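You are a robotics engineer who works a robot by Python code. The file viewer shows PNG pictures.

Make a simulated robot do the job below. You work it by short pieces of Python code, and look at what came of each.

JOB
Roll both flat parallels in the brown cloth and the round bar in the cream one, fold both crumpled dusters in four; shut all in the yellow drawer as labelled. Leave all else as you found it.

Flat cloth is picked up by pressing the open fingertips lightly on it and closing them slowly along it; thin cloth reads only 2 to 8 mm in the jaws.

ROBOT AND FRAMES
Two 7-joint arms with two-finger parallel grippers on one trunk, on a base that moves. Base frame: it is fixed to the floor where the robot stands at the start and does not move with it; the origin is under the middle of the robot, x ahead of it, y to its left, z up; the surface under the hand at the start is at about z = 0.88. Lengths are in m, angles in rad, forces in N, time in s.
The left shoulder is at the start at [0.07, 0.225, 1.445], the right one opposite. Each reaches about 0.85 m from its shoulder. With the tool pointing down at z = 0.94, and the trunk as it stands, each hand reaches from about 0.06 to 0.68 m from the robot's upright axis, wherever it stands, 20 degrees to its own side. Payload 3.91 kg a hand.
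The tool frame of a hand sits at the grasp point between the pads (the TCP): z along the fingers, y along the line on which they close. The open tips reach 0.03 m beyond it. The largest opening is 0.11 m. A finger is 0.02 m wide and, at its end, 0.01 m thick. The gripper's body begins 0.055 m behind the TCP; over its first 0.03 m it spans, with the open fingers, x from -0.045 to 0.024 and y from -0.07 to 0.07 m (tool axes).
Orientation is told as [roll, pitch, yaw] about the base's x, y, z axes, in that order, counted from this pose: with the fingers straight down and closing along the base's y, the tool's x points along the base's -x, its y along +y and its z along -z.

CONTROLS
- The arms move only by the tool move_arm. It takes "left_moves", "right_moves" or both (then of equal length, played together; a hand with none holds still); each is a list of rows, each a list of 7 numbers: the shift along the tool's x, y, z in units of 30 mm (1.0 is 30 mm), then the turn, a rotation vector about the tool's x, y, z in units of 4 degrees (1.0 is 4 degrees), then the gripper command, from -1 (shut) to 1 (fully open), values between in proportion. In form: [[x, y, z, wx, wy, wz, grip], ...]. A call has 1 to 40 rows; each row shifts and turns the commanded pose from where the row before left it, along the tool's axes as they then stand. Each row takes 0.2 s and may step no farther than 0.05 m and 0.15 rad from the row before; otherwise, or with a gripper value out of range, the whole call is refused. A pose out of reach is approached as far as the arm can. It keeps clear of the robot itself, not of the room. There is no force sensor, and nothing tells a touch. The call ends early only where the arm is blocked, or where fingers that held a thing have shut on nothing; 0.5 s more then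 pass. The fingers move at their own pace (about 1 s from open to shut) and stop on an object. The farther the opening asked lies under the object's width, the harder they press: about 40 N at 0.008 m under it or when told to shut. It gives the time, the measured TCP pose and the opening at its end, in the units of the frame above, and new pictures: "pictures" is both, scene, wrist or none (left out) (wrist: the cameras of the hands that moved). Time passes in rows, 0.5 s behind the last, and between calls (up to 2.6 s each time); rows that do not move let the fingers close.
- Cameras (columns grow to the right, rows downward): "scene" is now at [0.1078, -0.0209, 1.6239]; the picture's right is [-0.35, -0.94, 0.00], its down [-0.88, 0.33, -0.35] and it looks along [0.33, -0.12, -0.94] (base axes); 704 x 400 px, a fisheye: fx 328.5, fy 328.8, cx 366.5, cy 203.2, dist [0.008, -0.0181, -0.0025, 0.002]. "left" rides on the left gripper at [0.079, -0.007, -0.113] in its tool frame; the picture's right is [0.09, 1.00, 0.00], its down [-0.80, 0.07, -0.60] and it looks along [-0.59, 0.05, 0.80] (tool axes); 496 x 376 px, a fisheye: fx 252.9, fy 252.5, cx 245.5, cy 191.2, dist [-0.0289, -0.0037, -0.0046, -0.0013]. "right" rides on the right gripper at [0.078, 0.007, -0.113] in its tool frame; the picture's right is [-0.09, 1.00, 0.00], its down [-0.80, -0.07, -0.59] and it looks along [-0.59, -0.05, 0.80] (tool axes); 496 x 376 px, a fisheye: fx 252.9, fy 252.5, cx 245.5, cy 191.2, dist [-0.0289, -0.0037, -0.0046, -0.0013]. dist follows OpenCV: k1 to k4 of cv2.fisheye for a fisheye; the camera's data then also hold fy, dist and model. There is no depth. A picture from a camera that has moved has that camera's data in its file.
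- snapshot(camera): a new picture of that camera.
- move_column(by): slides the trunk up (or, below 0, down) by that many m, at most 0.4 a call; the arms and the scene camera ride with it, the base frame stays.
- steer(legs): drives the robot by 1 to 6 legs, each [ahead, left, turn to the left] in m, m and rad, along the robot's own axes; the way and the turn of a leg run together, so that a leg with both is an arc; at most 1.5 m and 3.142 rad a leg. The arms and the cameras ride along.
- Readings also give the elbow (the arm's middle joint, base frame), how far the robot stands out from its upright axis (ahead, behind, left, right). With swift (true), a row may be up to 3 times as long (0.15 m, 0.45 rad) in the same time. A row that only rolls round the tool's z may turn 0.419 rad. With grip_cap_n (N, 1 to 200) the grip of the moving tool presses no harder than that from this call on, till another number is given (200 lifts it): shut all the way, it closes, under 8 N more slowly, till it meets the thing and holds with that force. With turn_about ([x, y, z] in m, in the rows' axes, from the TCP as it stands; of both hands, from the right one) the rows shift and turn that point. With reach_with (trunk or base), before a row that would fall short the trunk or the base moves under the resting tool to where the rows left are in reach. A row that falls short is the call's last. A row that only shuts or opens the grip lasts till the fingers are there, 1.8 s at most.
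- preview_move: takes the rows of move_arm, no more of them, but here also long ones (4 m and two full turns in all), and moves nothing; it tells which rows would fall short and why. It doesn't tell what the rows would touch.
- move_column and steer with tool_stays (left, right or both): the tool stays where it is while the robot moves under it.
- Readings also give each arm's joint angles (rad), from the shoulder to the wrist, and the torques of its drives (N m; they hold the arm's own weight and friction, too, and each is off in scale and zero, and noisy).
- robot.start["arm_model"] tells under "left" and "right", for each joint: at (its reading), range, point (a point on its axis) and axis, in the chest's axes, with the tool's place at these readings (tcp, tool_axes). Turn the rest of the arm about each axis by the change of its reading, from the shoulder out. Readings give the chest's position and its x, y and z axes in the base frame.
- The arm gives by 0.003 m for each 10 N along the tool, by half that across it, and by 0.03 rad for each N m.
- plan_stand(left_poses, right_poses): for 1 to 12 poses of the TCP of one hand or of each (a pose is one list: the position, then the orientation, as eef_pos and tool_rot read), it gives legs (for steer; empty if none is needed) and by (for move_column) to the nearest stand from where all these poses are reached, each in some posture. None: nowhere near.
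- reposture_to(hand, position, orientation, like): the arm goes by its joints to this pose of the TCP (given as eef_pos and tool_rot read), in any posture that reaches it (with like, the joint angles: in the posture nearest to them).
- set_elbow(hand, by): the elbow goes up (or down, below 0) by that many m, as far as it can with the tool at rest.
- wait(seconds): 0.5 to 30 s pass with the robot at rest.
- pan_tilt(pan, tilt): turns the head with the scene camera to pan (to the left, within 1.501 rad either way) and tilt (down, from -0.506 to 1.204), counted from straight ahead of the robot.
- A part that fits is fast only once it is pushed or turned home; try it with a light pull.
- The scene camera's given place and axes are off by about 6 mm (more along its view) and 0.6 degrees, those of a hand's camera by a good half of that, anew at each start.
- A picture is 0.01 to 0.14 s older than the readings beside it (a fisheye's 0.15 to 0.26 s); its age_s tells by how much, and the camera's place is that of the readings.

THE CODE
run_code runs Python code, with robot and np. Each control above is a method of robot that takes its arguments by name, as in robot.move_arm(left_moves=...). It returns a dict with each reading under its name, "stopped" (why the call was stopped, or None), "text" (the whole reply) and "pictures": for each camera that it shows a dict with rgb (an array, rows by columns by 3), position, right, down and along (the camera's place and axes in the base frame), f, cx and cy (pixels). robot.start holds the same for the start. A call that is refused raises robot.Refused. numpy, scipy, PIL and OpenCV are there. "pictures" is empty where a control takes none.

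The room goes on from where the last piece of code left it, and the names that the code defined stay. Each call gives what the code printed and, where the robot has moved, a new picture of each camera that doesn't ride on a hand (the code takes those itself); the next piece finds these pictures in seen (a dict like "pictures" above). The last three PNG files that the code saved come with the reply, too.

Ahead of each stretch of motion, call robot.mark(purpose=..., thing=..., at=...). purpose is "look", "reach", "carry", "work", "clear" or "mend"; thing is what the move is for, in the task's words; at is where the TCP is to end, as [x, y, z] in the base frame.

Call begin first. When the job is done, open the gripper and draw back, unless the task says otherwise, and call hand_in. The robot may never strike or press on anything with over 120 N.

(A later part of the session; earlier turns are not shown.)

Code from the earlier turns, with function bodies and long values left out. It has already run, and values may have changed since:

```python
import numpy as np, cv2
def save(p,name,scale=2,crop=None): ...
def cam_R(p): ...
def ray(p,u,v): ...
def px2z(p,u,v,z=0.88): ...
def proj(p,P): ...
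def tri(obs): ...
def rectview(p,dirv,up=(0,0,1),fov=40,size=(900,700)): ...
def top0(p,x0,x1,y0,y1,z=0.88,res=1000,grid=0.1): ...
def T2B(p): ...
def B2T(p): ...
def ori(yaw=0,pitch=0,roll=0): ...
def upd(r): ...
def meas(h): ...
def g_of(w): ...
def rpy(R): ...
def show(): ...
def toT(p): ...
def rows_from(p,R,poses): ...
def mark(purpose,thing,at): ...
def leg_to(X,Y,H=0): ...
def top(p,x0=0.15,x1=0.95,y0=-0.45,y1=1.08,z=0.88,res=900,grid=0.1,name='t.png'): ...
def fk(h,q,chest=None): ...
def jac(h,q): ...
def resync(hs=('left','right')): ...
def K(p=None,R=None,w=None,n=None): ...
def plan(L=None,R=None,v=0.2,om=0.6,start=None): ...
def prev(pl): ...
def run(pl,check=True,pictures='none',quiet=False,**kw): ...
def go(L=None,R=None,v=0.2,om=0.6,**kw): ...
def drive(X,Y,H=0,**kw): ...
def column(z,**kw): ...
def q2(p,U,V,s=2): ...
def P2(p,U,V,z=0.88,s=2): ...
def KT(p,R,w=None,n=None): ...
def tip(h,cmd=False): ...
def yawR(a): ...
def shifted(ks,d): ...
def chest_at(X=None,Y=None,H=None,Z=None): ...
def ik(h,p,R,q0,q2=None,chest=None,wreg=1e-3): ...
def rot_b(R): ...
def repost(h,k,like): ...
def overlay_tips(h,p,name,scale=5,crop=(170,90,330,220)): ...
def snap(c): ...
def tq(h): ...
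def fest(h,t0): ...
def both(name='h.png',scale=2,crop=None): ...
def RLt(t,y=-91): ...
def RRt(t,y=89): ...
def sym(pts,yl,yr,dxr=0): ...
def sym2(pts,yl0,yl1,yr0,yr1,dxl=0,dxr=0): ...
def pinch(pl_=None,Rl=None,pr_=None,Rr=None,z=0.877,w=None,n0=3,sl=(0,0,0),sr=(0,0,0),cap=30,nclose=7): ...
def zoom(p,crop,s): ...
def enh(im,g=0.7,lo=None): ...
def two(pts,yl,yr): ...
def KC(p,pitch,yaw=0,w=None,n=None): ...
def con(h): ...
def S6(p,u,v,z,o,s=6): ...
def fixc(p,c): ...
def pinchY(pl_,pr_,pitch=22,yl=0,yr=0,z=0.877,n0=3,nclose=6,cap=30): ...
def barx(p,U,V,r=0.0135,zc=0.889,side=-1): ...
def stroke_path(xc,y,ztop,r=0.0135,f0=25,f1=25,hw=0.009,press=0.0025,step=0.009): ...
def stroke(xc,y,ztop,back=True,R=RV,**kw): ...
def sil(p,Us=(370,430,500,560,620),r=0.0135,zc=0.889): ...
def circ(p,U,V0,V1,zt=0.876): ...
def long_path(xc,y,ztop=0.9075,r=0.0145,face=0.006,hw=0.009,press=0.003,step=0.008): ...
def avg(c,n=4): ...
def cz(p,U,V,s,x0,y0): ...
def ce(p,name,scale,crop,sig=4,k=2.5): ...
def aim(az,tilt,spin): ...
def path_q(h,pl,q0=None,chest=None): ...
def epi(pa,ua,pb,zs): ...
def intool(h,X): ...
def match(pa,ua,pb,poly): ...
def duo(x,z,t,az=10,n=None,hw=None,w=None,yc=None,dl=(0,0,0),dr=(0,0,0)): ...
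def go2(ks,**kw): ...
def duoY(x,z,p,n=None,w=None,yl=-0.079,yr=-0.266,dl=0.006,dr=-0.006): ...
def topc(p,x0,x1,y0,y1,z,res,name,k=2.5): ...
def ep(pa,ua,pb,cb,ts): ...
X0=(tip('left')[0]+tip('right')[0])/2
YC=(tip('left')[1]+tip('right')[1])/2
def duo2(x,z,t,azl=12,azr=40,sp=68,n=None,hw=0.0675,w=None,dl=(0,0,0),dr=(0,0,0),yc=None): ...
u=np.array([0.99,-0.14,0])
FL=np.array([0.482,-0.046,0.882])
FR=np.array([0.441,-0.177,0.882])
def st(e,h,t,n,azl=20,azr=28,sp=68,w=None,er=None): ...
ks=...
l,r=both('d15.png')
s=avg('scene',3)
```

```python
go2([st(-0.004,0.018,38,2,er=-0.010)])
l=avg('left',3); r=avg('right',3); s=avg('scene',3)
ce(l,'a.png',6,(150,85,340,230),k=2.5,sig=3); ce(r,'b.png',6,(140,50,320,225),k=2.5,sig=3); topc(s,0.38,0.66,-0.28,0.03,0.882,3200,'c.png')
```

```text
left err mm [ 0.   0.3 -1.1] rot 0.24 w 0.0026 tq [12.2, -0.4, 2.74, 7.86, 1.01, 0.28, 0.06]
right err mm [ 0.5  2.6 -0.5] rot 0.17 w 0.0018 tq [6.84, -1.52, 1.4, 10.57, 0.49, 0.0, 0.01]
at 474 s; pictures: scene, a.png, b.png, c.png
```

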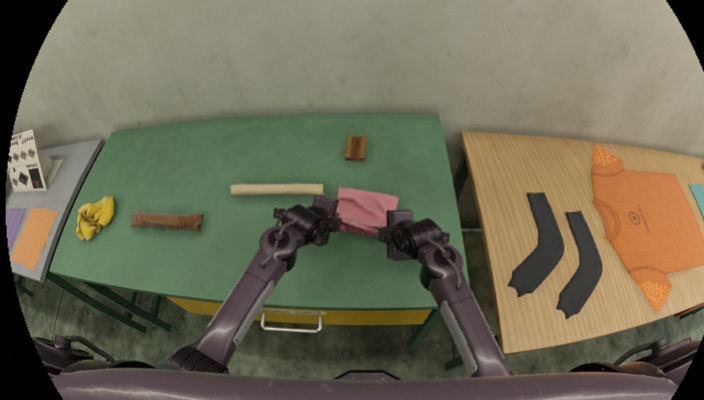

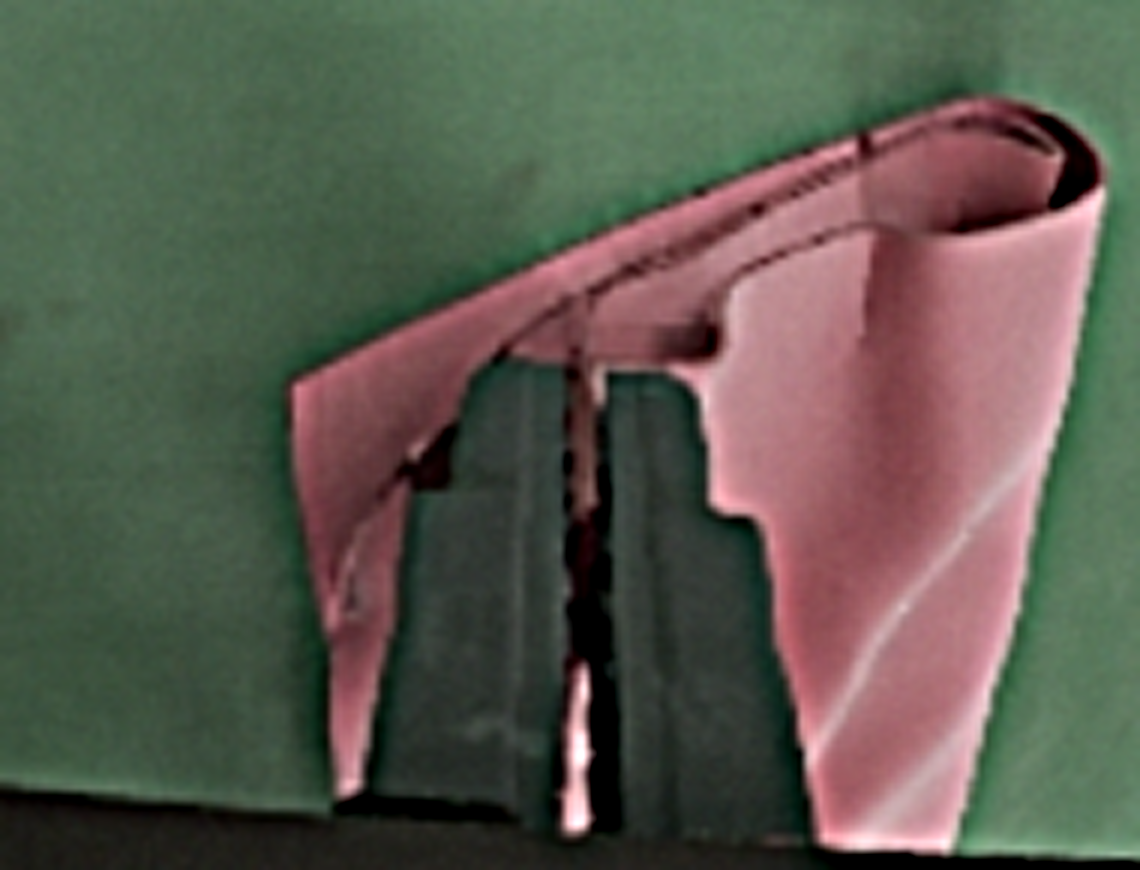

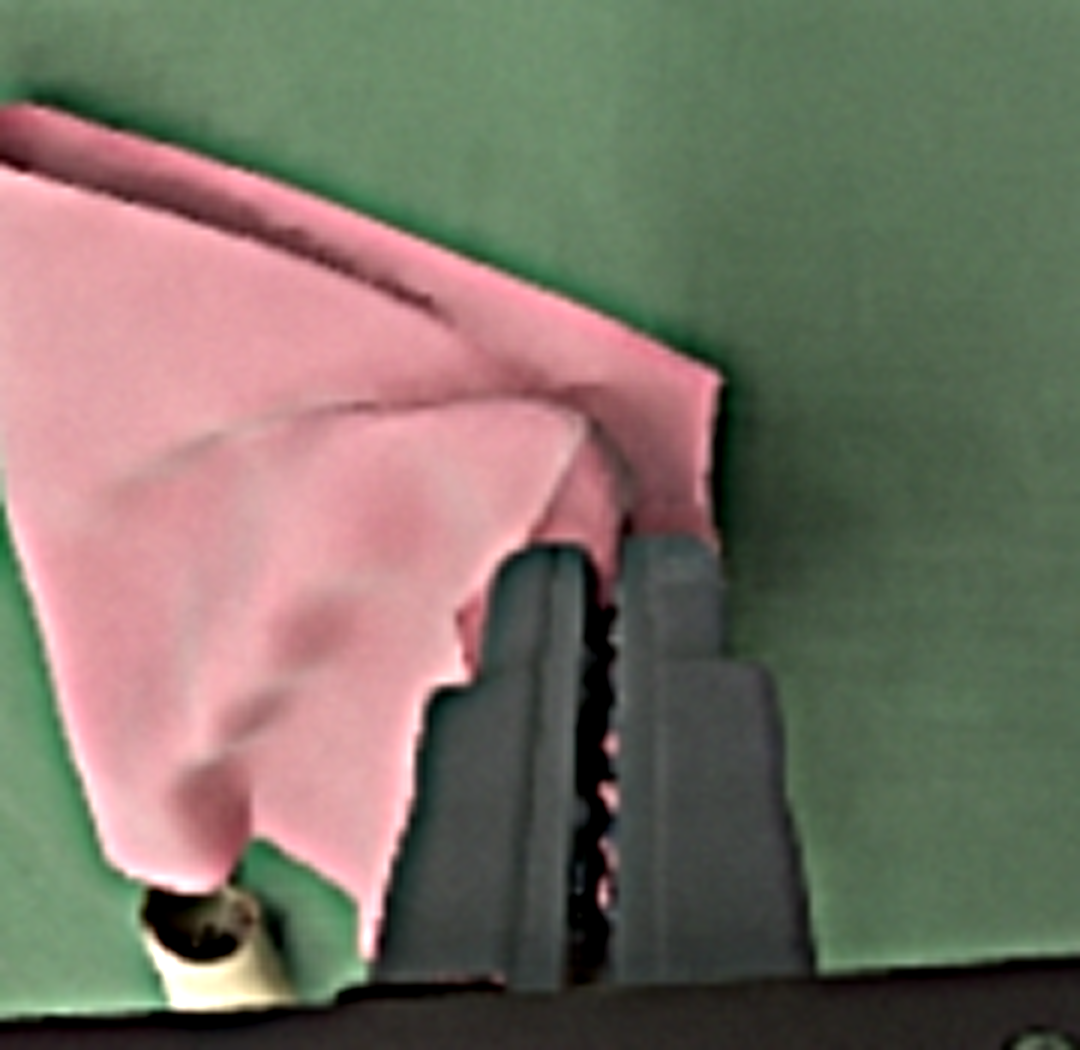

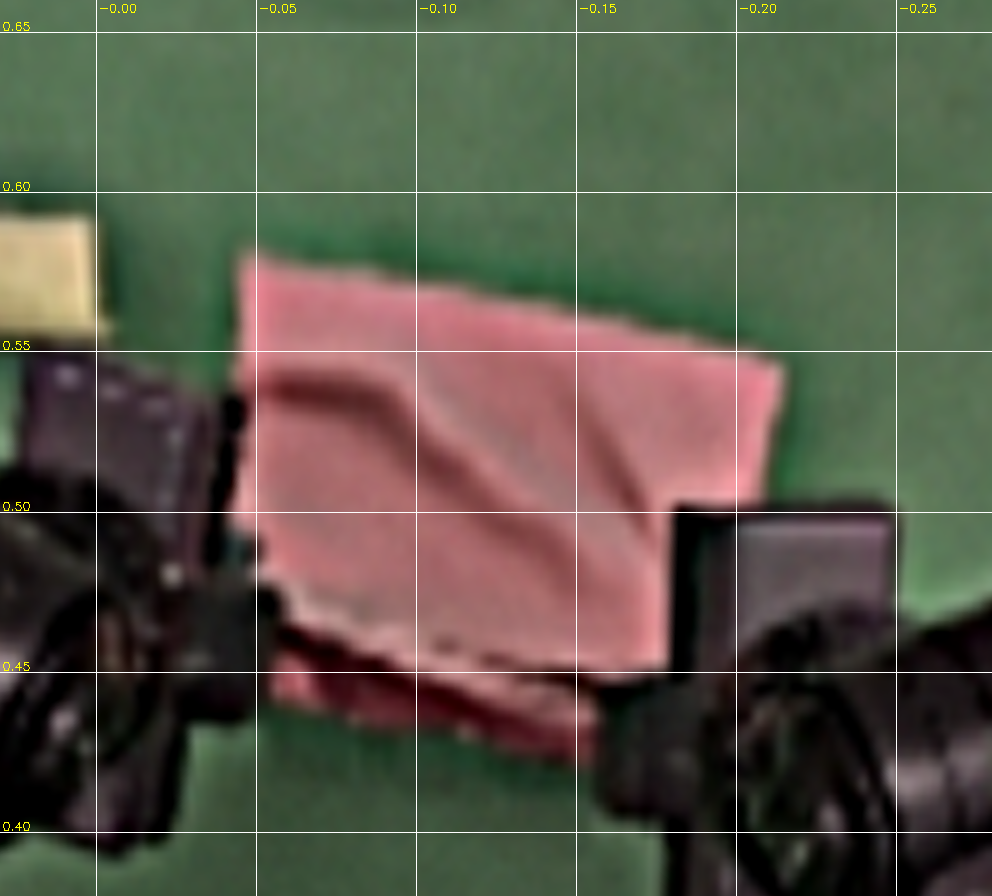

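```python
mark('mend','pink duster, second fold',[0.475,-0.04,0.925])
go2([st(0.035,0.06,46,2,er=0.035),st(0.09,0.112,54,2,er=0.10),st(0.128,0.112,56,2,er=0.145),st(0.128,0.10,56,1,er=0.148),
     st(0.096,0.10,54,2,er=0.115),st(0.072,0.082,50,2,er=0.09),st(0.042,0.05,45,2,er=0.058),st(0.018,0.026,40,2,er=0.034),st(0.011,0.019,38,1,er=0.024)])
l=avg('left',3); r=avg('right',3); s=avg('scene',3)
ce(l,'a.png',6,(150,85,340,230),k=2.5,sig=3); ce(r,'b.png',6,(140,50,320,225),k=2.5,sig=3); topc(s,0.38,0.66,-0.28,0.03,0.882,3200,'c.png')
```

```text
left err mm [-0.2  0.8 -0.7] rot 0.27 w 0.0026 tq [12.64, -0.12, 2.34, 7.48, 0.87, 0.27, 0.04]
right err mm [0.1 2.4 0.4] rot 0.64 w 0.0018 tq [8.4, -0.79, 1.17, 10.14, 0.49, 0.1, -0.07]
at 477 s; pictures: scene, a.png, b.png, c.png
```

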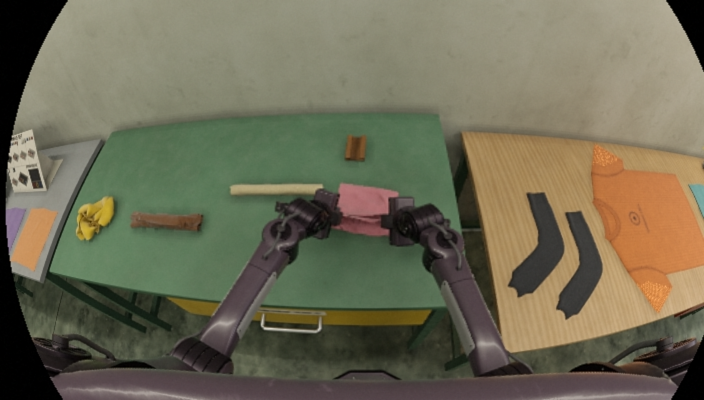

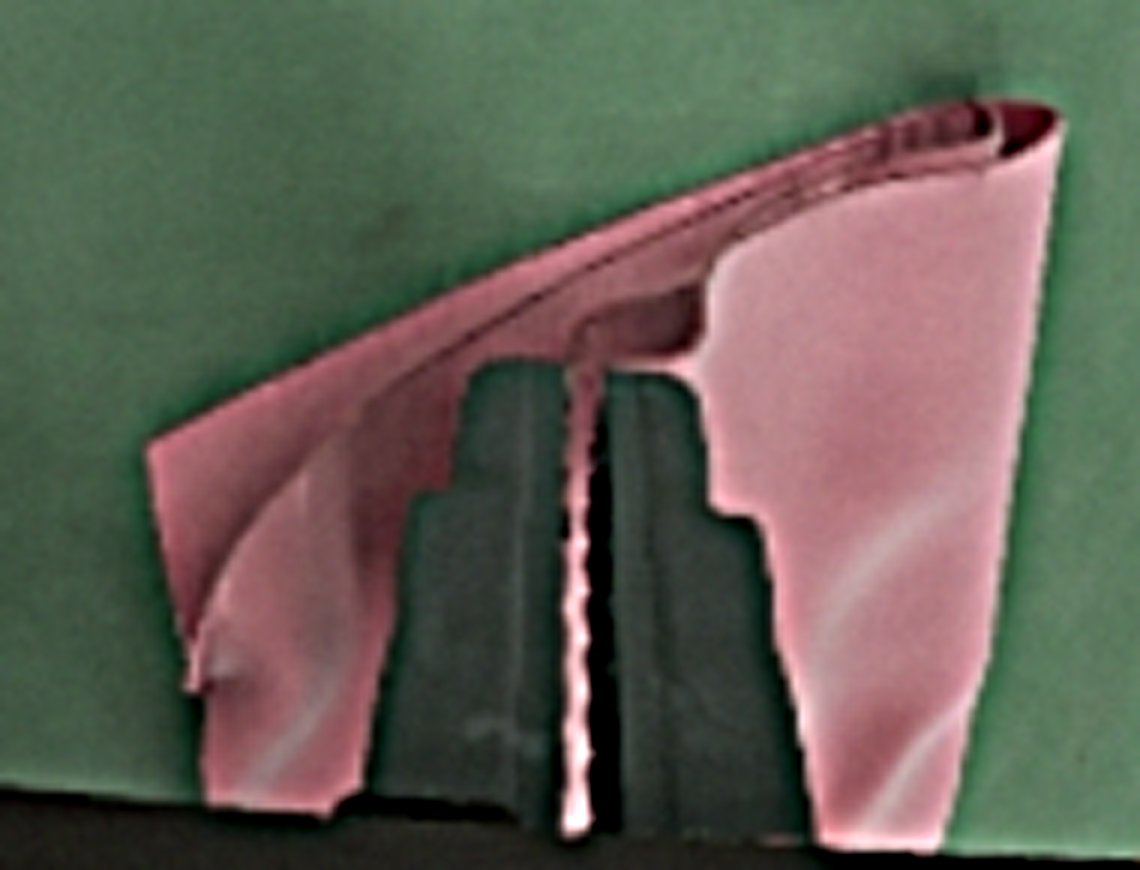

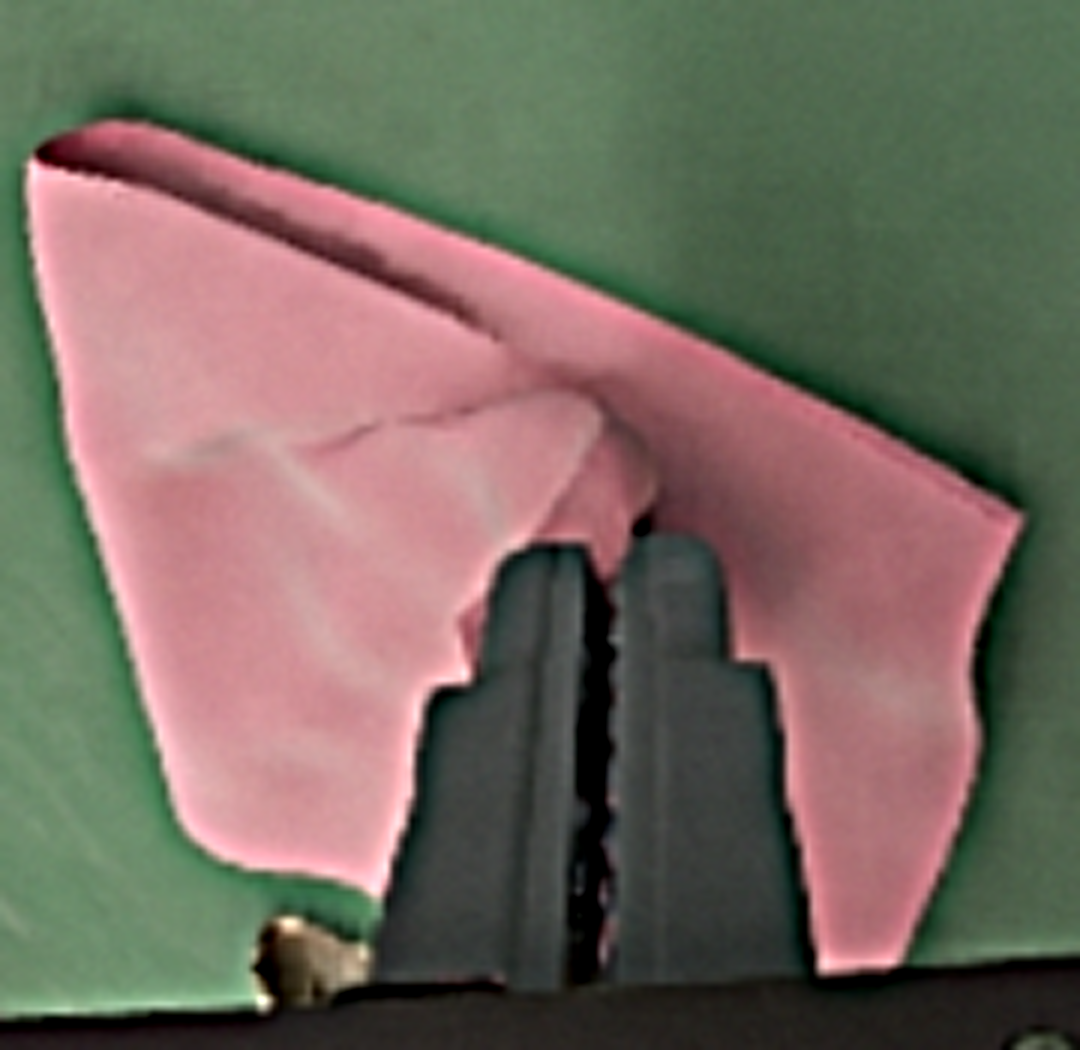

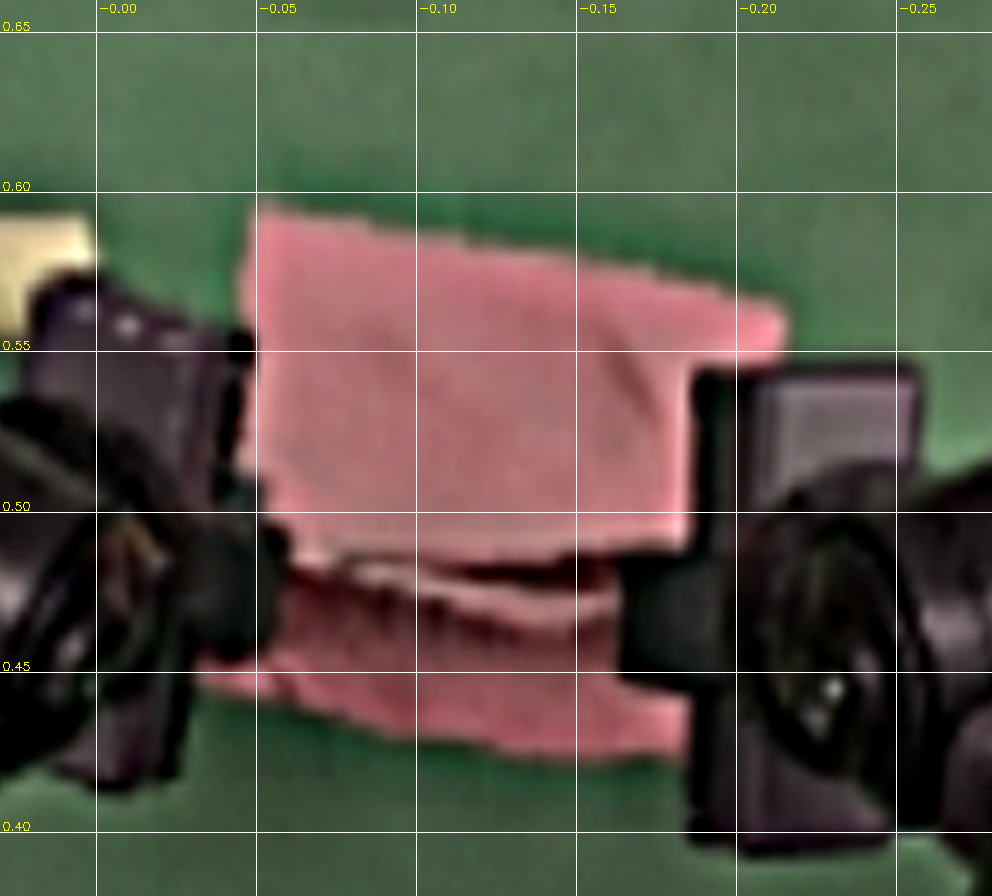

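```python
mark('clear','pink duster',[0.42,-0.04,0.98])
go2([st(0.006,0.019,38,1,er=0.02),st(0.004,0.021,38,2,er=0.018,w=0.018),st(0.004,0.021,38,1,er=0.018),st(-0.025,0.034,38,2,er=-0.012),st(-0.045,0.075,35,2,er=-0.03)])
l=avg('left',3); r=avg('right',3); s=avg('scene',3)
ce(l,'a.png',5,(150,60,370,230),k=2.5,sig=3); ce(r,'b.png',5,(120,40,340,225),k=2.5,sig=3); topc(s,0.38,0.66,-0.28,0.03,0.882,3200,'c.png')
```

```text
left err mm [ 1.7  0.5 -0.3] rot 0.17 w 0.0177 tq [10.12, -2.21, 0.54, 8.15, 0.26, 0.55, 0.04]
right err mm [1.6 0.  0. ] rot 0.19 w 0.0177 tq [7.15, -3.46, -0.55, 11.03, 0.0, 0.54, -0.13]
at 480 s; pictures: scene, a.png, b.png, c.png
```

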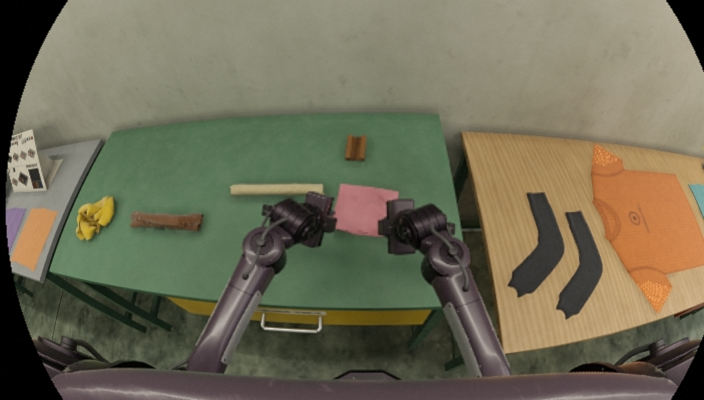

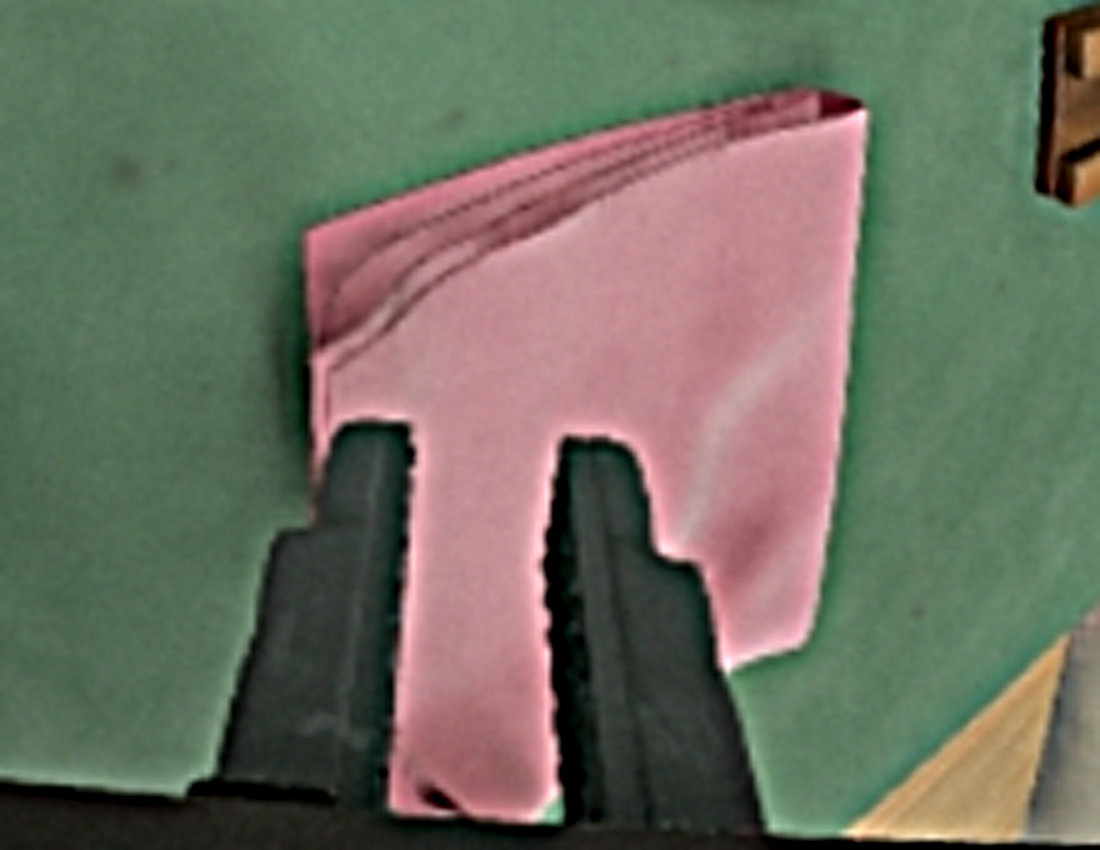

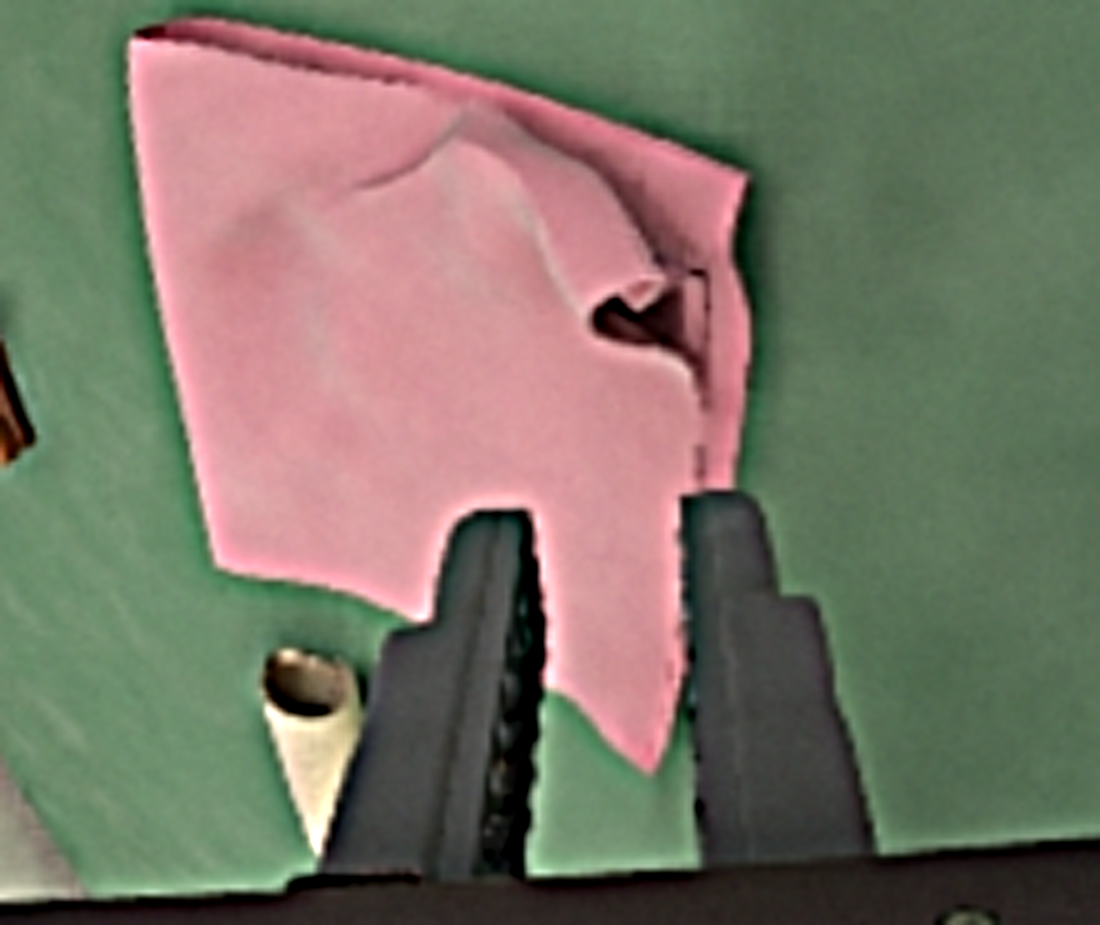

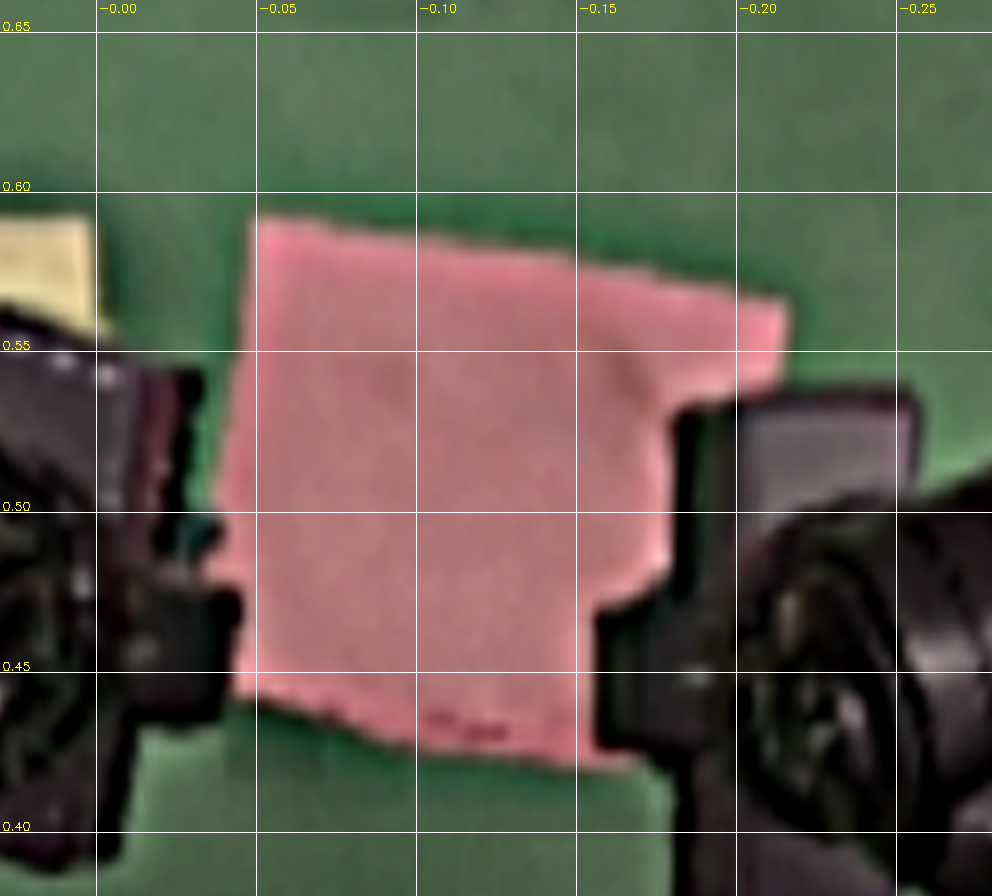

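```python
import inspect
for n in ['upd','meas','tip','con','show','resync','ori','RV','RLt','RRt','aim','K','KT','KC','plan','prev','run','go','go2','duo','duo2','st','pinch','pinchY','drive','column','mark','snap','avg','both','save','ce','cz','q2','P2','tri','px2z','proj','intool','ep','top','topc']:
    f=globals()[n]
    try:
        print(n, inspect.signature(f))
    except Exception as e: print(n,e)
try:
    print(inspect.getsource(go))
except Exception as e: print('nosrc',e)
show()
s=snap('scene'); save(s,'s.png') if True else None
```

```text
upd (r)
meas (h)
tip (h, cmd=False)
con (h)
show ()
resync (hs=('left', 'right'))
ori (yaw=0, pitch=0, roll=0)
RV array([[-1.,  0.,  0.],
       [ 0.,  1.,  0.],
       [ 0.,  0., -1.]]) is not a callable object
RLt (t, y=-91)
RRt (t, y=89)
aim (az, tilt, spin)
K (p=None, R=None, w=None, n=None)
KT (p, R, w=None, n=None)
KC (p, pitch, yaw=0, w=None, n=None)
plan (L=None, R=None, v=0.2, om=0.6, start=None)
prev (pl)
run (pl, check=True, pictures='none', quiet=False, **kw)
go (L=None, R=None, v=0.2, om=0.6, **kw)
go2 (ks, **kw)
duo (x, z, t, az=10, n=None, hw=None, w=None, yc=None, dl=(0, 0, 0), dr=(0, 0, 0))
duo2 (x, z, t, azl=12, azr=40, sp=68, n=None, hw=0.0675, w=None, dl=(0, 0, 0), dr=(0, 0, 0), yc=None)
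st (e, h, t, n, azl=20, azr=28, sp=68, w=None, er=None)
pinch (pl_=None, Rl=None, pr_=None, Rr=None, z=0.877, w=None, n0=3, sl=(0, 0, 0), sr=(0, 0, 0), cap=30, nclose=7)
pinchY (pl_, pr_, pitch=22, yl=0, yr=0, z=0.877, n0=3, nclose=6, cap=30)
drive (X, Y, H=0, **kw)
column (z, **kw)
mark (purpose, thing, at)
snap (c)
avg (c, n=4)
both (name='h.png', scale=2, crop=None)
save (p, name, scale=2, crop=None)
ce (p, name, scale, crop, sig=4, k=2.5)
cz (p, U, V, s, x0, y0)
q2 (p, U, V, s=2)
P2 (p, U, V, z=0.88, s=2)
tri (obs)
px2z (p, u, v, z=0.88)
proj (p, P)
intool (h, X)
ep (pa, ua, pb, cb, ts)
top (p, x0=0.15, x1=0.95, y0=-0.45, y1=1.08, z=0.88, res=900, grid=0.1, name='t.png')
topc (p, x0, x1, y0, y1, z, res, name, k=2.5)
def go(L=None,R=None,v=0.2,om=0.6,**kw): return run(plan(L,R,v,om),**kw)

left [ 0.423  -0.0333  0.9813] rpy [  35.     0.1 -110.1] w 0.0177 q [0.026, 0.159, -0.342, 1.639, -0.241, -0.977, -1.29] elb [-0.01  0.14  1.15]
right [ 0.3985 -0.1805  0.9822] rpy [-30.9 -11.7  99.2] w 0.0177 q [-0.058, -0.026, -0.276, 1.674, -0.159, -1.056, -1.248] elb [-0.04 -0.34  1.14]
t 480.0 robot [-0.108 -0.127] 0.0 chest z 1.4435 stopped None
at 480 s; pictures: s.png
```

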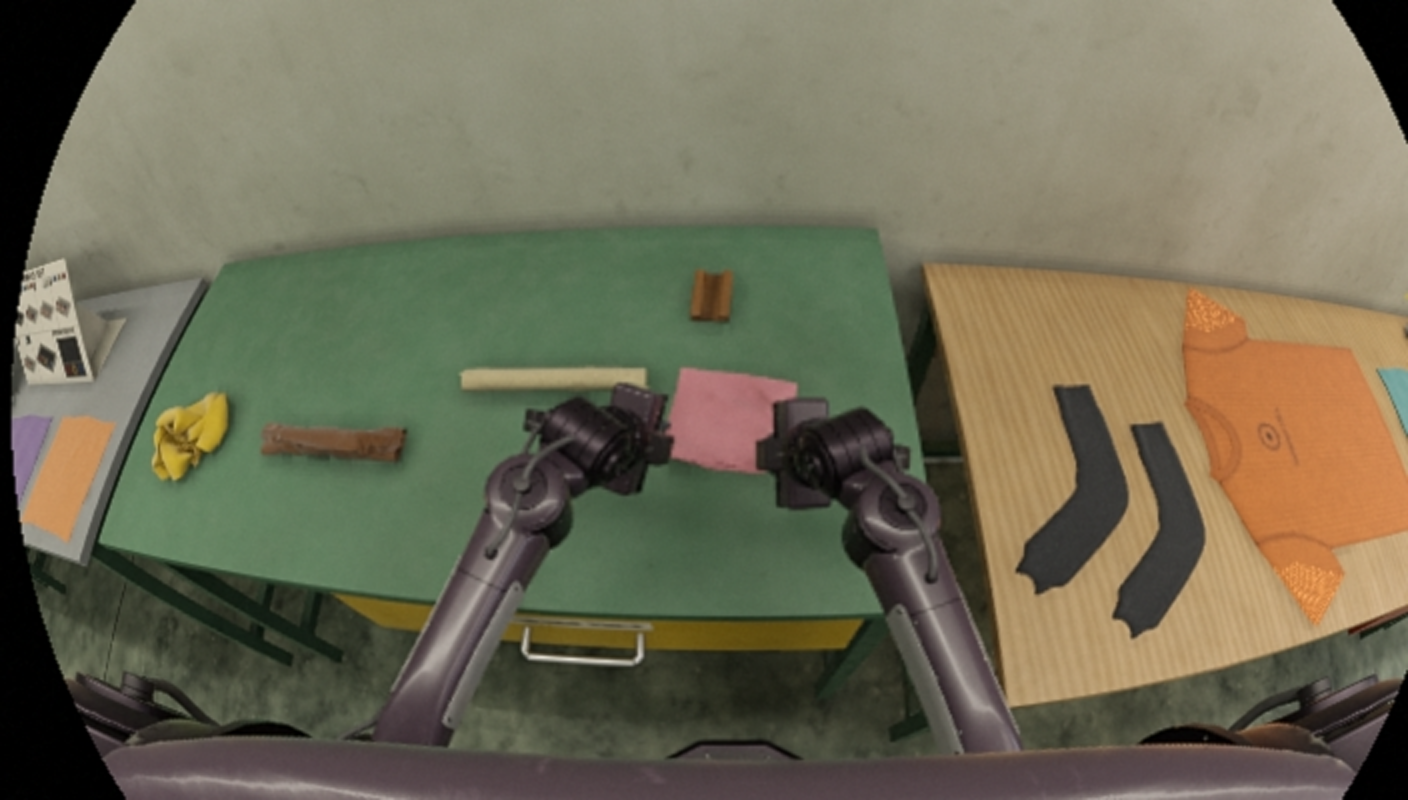

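```python
l,r=both('h.png') if False else (None,None)
print(both('h.png'))
```

```text
({'position': array([0.38372124, 0.06394006, 1.0697    ]), 'right': array([ 0.79760779, -0.20114636,  0.5686    ]), 'down': array([-0.54084475, -0.65593472,  0.5266    ]), 'along': array([ 0.2669383 , -0.72746599, -0.632     ]), 'f': 252.9, 'cx': 245.0, 'cy': 192.7, 'fy': 252.5, 'dist': array([-0.0289, -0.0037, -0.0046, -0.0013]), 'model': 'fisheye', 'age_s': 0.22, 'rgb': array([[[0, 1, 0],
        [1, 1, 1],
        [0, 0, 0],
        ...,
        [0, 0, 0],
        [0, 0, 0],
        [0, 0, 0]],

       [[0, 0, 0],
        [1, 0, 0],
        [2, 0, 1],
        ...,
        [0, 0, 0],
        [1, 0, 0],
        [1, 0, 0]],

       [[0, 1, 1],
        [0, 0, 0],
        [0, 0, 0],
        ...,
        [0, 1, 0],
        [0, 0, 0],
        [2, 1, 1]],

       ...,

       [[3, 2, 3],
        [0, 0, 0],
        [0, 1, 1],
        ...,
        [0, 0, 0],
        [0, 0, 0],
        [1, 2, 1]],

       [[2, 1, 3],
        [0, 0, 1],
        [2, 1, 2],
        ...,
        [2, 2, 2],
        [0, 0, 0],
        [0, 1, 0]],

       [[2, 1, 2],
        [1, 1, 0],
        [3, 3, 1],
        ...,
        [0, 0, 1],
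        [0, 0, 0],
        [0, 0, 0]]], shape=(376, 496, 3), dtype=uint8)}, {'position': array([ 0.35119067, -0.28443265,  1.0574    ]), 'right': array([-0.87539337,  0.0517511 , -0.4806    ]), 'down': array([-0.34692747,  0.62496597,  0.6994    ]), 'along': array([ 0.33660334,  0.77893003, -0.5292    ]), 'f': 252.9, 'cx': 242.2, 'cy': 187.7, 'fy': 252.5, 'dist': array([-0.0289, -0.0037, -0.0046, -0.0013]), 'model': 'fisheye', 'age_s': 0.174, 'rgb': array([[[0, 0, 0],
        [0, 0, 0],
        [0, 0, 0],
        ...,
        [0, 0, 0],
        [1, 1, 1],
        [1, 1, 1]],

       [[0, 0, 0],
        [0, 0, 0],
        [0, 0, 0],
        ...,
        [1, 2, 2],
        [3, 2, 2],
        [1, 1, 1]],

       [[0, 0, 0],
        [0, 0, 0],
        [0, 0, 0],
        ...,
        [1, 2, 1],
        [1, 1, 1],
        [0, 0, 0]],

       ...,

       [[0, 0, 0],
        [0, 0, 0],
        [0, 0, 1],
        ...,
        [0, 0, 0],
        [0, 0, 0],
        [0, 0, 0]],

       [[2, 1, 0],
        [0, 0, 0],
        [0, 0, 0],
        ...,
        [1, 0, 0],
        [0, 0, 0],
        [0, 0, 0]],

       [[1, 0, 0],
        [1, 1, 1],
        [0, 0, 0],
        ...,
        [1, 0, 0],
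        [0, 0, 0],
        [0, 0, 1]]], shape=(376, 496, 3), dtype=uint8)})
at 480 s; pictures: h.png
```

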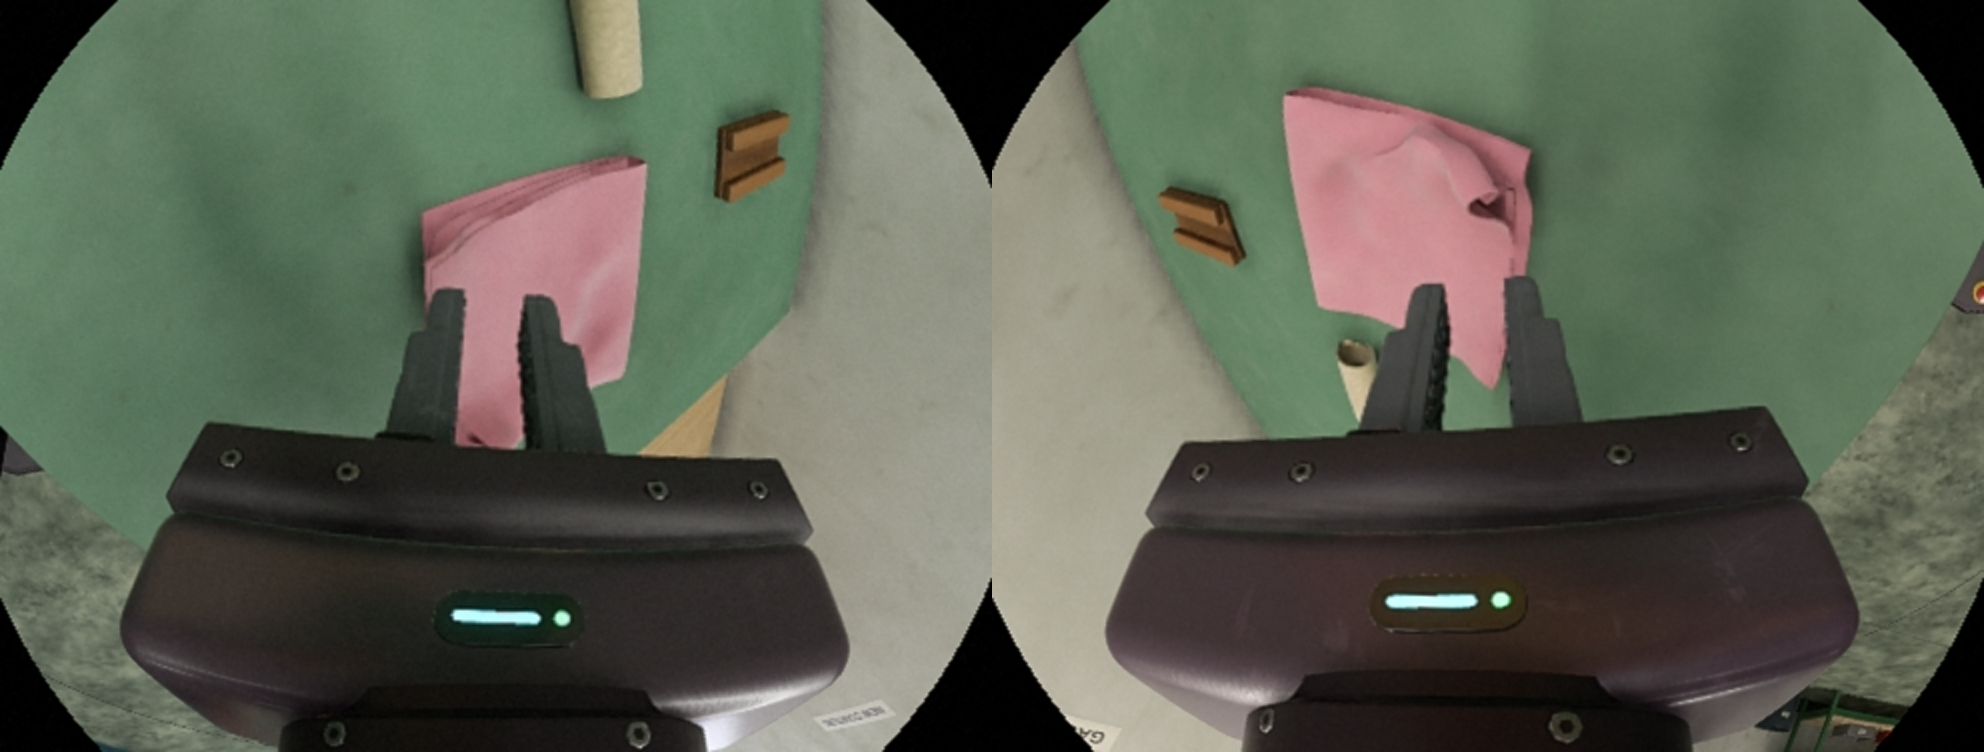

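```python
r_=avg('right',6); l_=avg('left',6)
ce(r_,'a.png',7,(135,30,285,205),k=1.8)
ce(l_,'b.png',7,(195,65,335,235),k=1.8)
topc(r_,0.38,0.66,-0.28,0.0,0.885,900,'c.png',k=1.5)
```

```text
at 480 s; pictures: a.png, b.png, c.png
```

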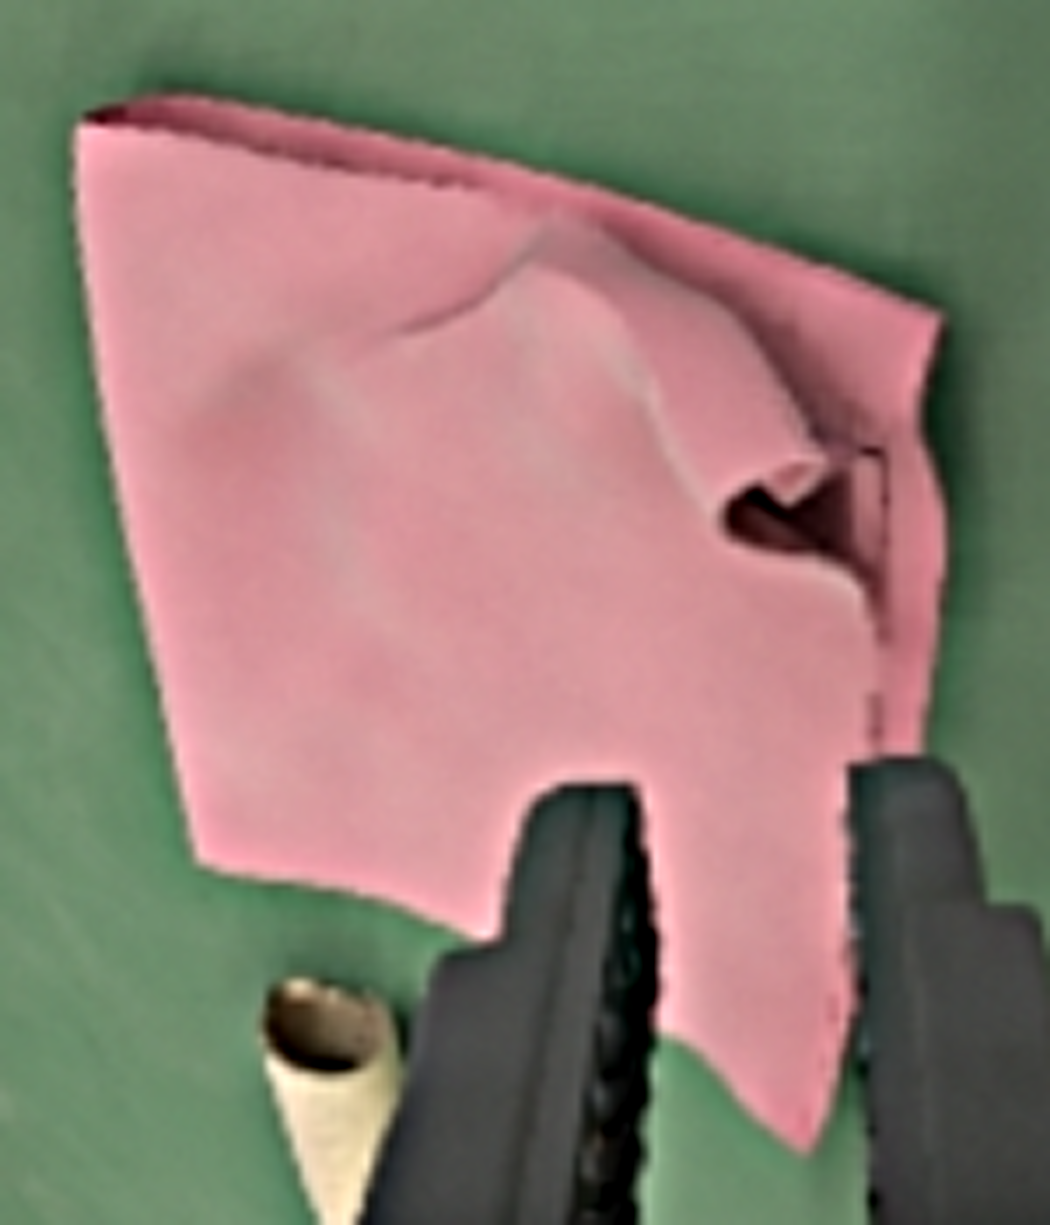

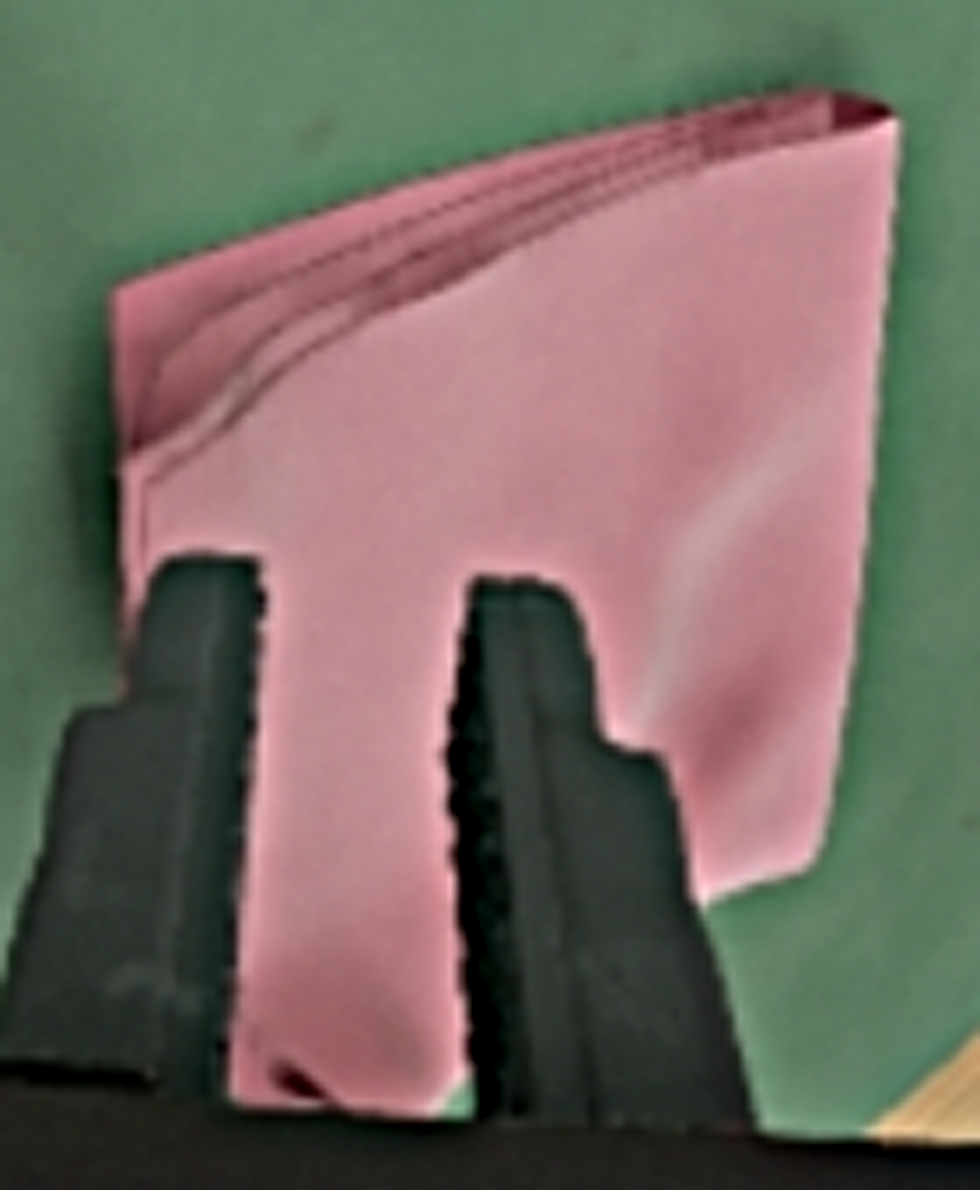

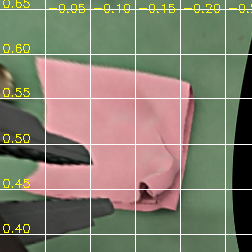

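```python
ce(l_,'b.png',16,(215,195,305,235),k=1.8)
for nm,(U,V) in dict(end=(820,465),loop=(725,520),loopbot=(760,555),base=(860,590),sec=(880,450),hump=(550,220),c=(945,315),far=(80,125),mid=(740,320)).items():
    o=cz(r_,U,V,7,135,30)
    print(nm,[np.round(px2z(*o,z),3).tolist() for z in (0.882,0.895,0.905)], [np.round((proj(l_,px2z(*o,z)[None])[0]-[215,195]+.5)*16).tolist() for z in (0.882,0.895,0.905)])
s=avg('scene',6); ce(s,'c.png',12,(325,175,410,245),k=1.8)
```

```text
end [[0.445, -0.168, 0.882], [0.438, -0.176, 0.895], [0.432, -0.183, 0.905]] [[335.0, 239.0], [382.0, 460.0], [419.0, 631.0]]
loop [[0.46, -0.155, 0.882], [0.451, -0.165, 0.895], [0.445, -0.172, 0.905]] [[458.0, 25.0], [498.0, 265.0], [529.0, 451.0]]
loopbot [[0.454, -0.151, 0.882], [0.447, -0.161, 0.895], [0.441, -0.168, 0.905]] [[389.0, 24.0], [434.0, 267.0], [469.0, 456.0]]
base [[0.439, -0.149, 0.882], [0.433, -0.159, 0.895], [0.428, -0.167, 0.905]] [[215.0, 125.0], [272.0, 365.0], [317.0, 550.0]]
sec [[0.436, -0.172, 0.882], [0.43, -0.18, 0.895], [0.425, -0.187, 0.905]] [[257.0, 337.0], [309.0, 550.0], [350.0, 715.0]]
hump [[0.482, -0.198, 0.882], [0.473, -0.204, 0.895], [0.465, -0.209, 0.905]] [[784.0, 204.0], [800.0, 406.0], [812.0, 566.0]]
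c [[0.427, -0.193, 0.882], [0.422, -0.2, 0.895], [0.417, -0.205, 0.905]] [[234.0, 554.0], [286.0, 743.0], [326.0, 889.0]]
far [[0.57, -0.209, 0.882], [0.554, -0.214, 0.895], [0.542, -0.219, 0.905]] [[1531.0, -253.0], [1509.0, -46.0], [1490.0, 120.0]]
mid [[0.455, -0.187, 0.882], [0.447, -0.194, 0.895], [0.442, -0.2, 0.905]] [[497.0, 313.0], [532.0, 517.0], [559.0, 677.0]]
at 480 s; pictures: b.png, c.png
```

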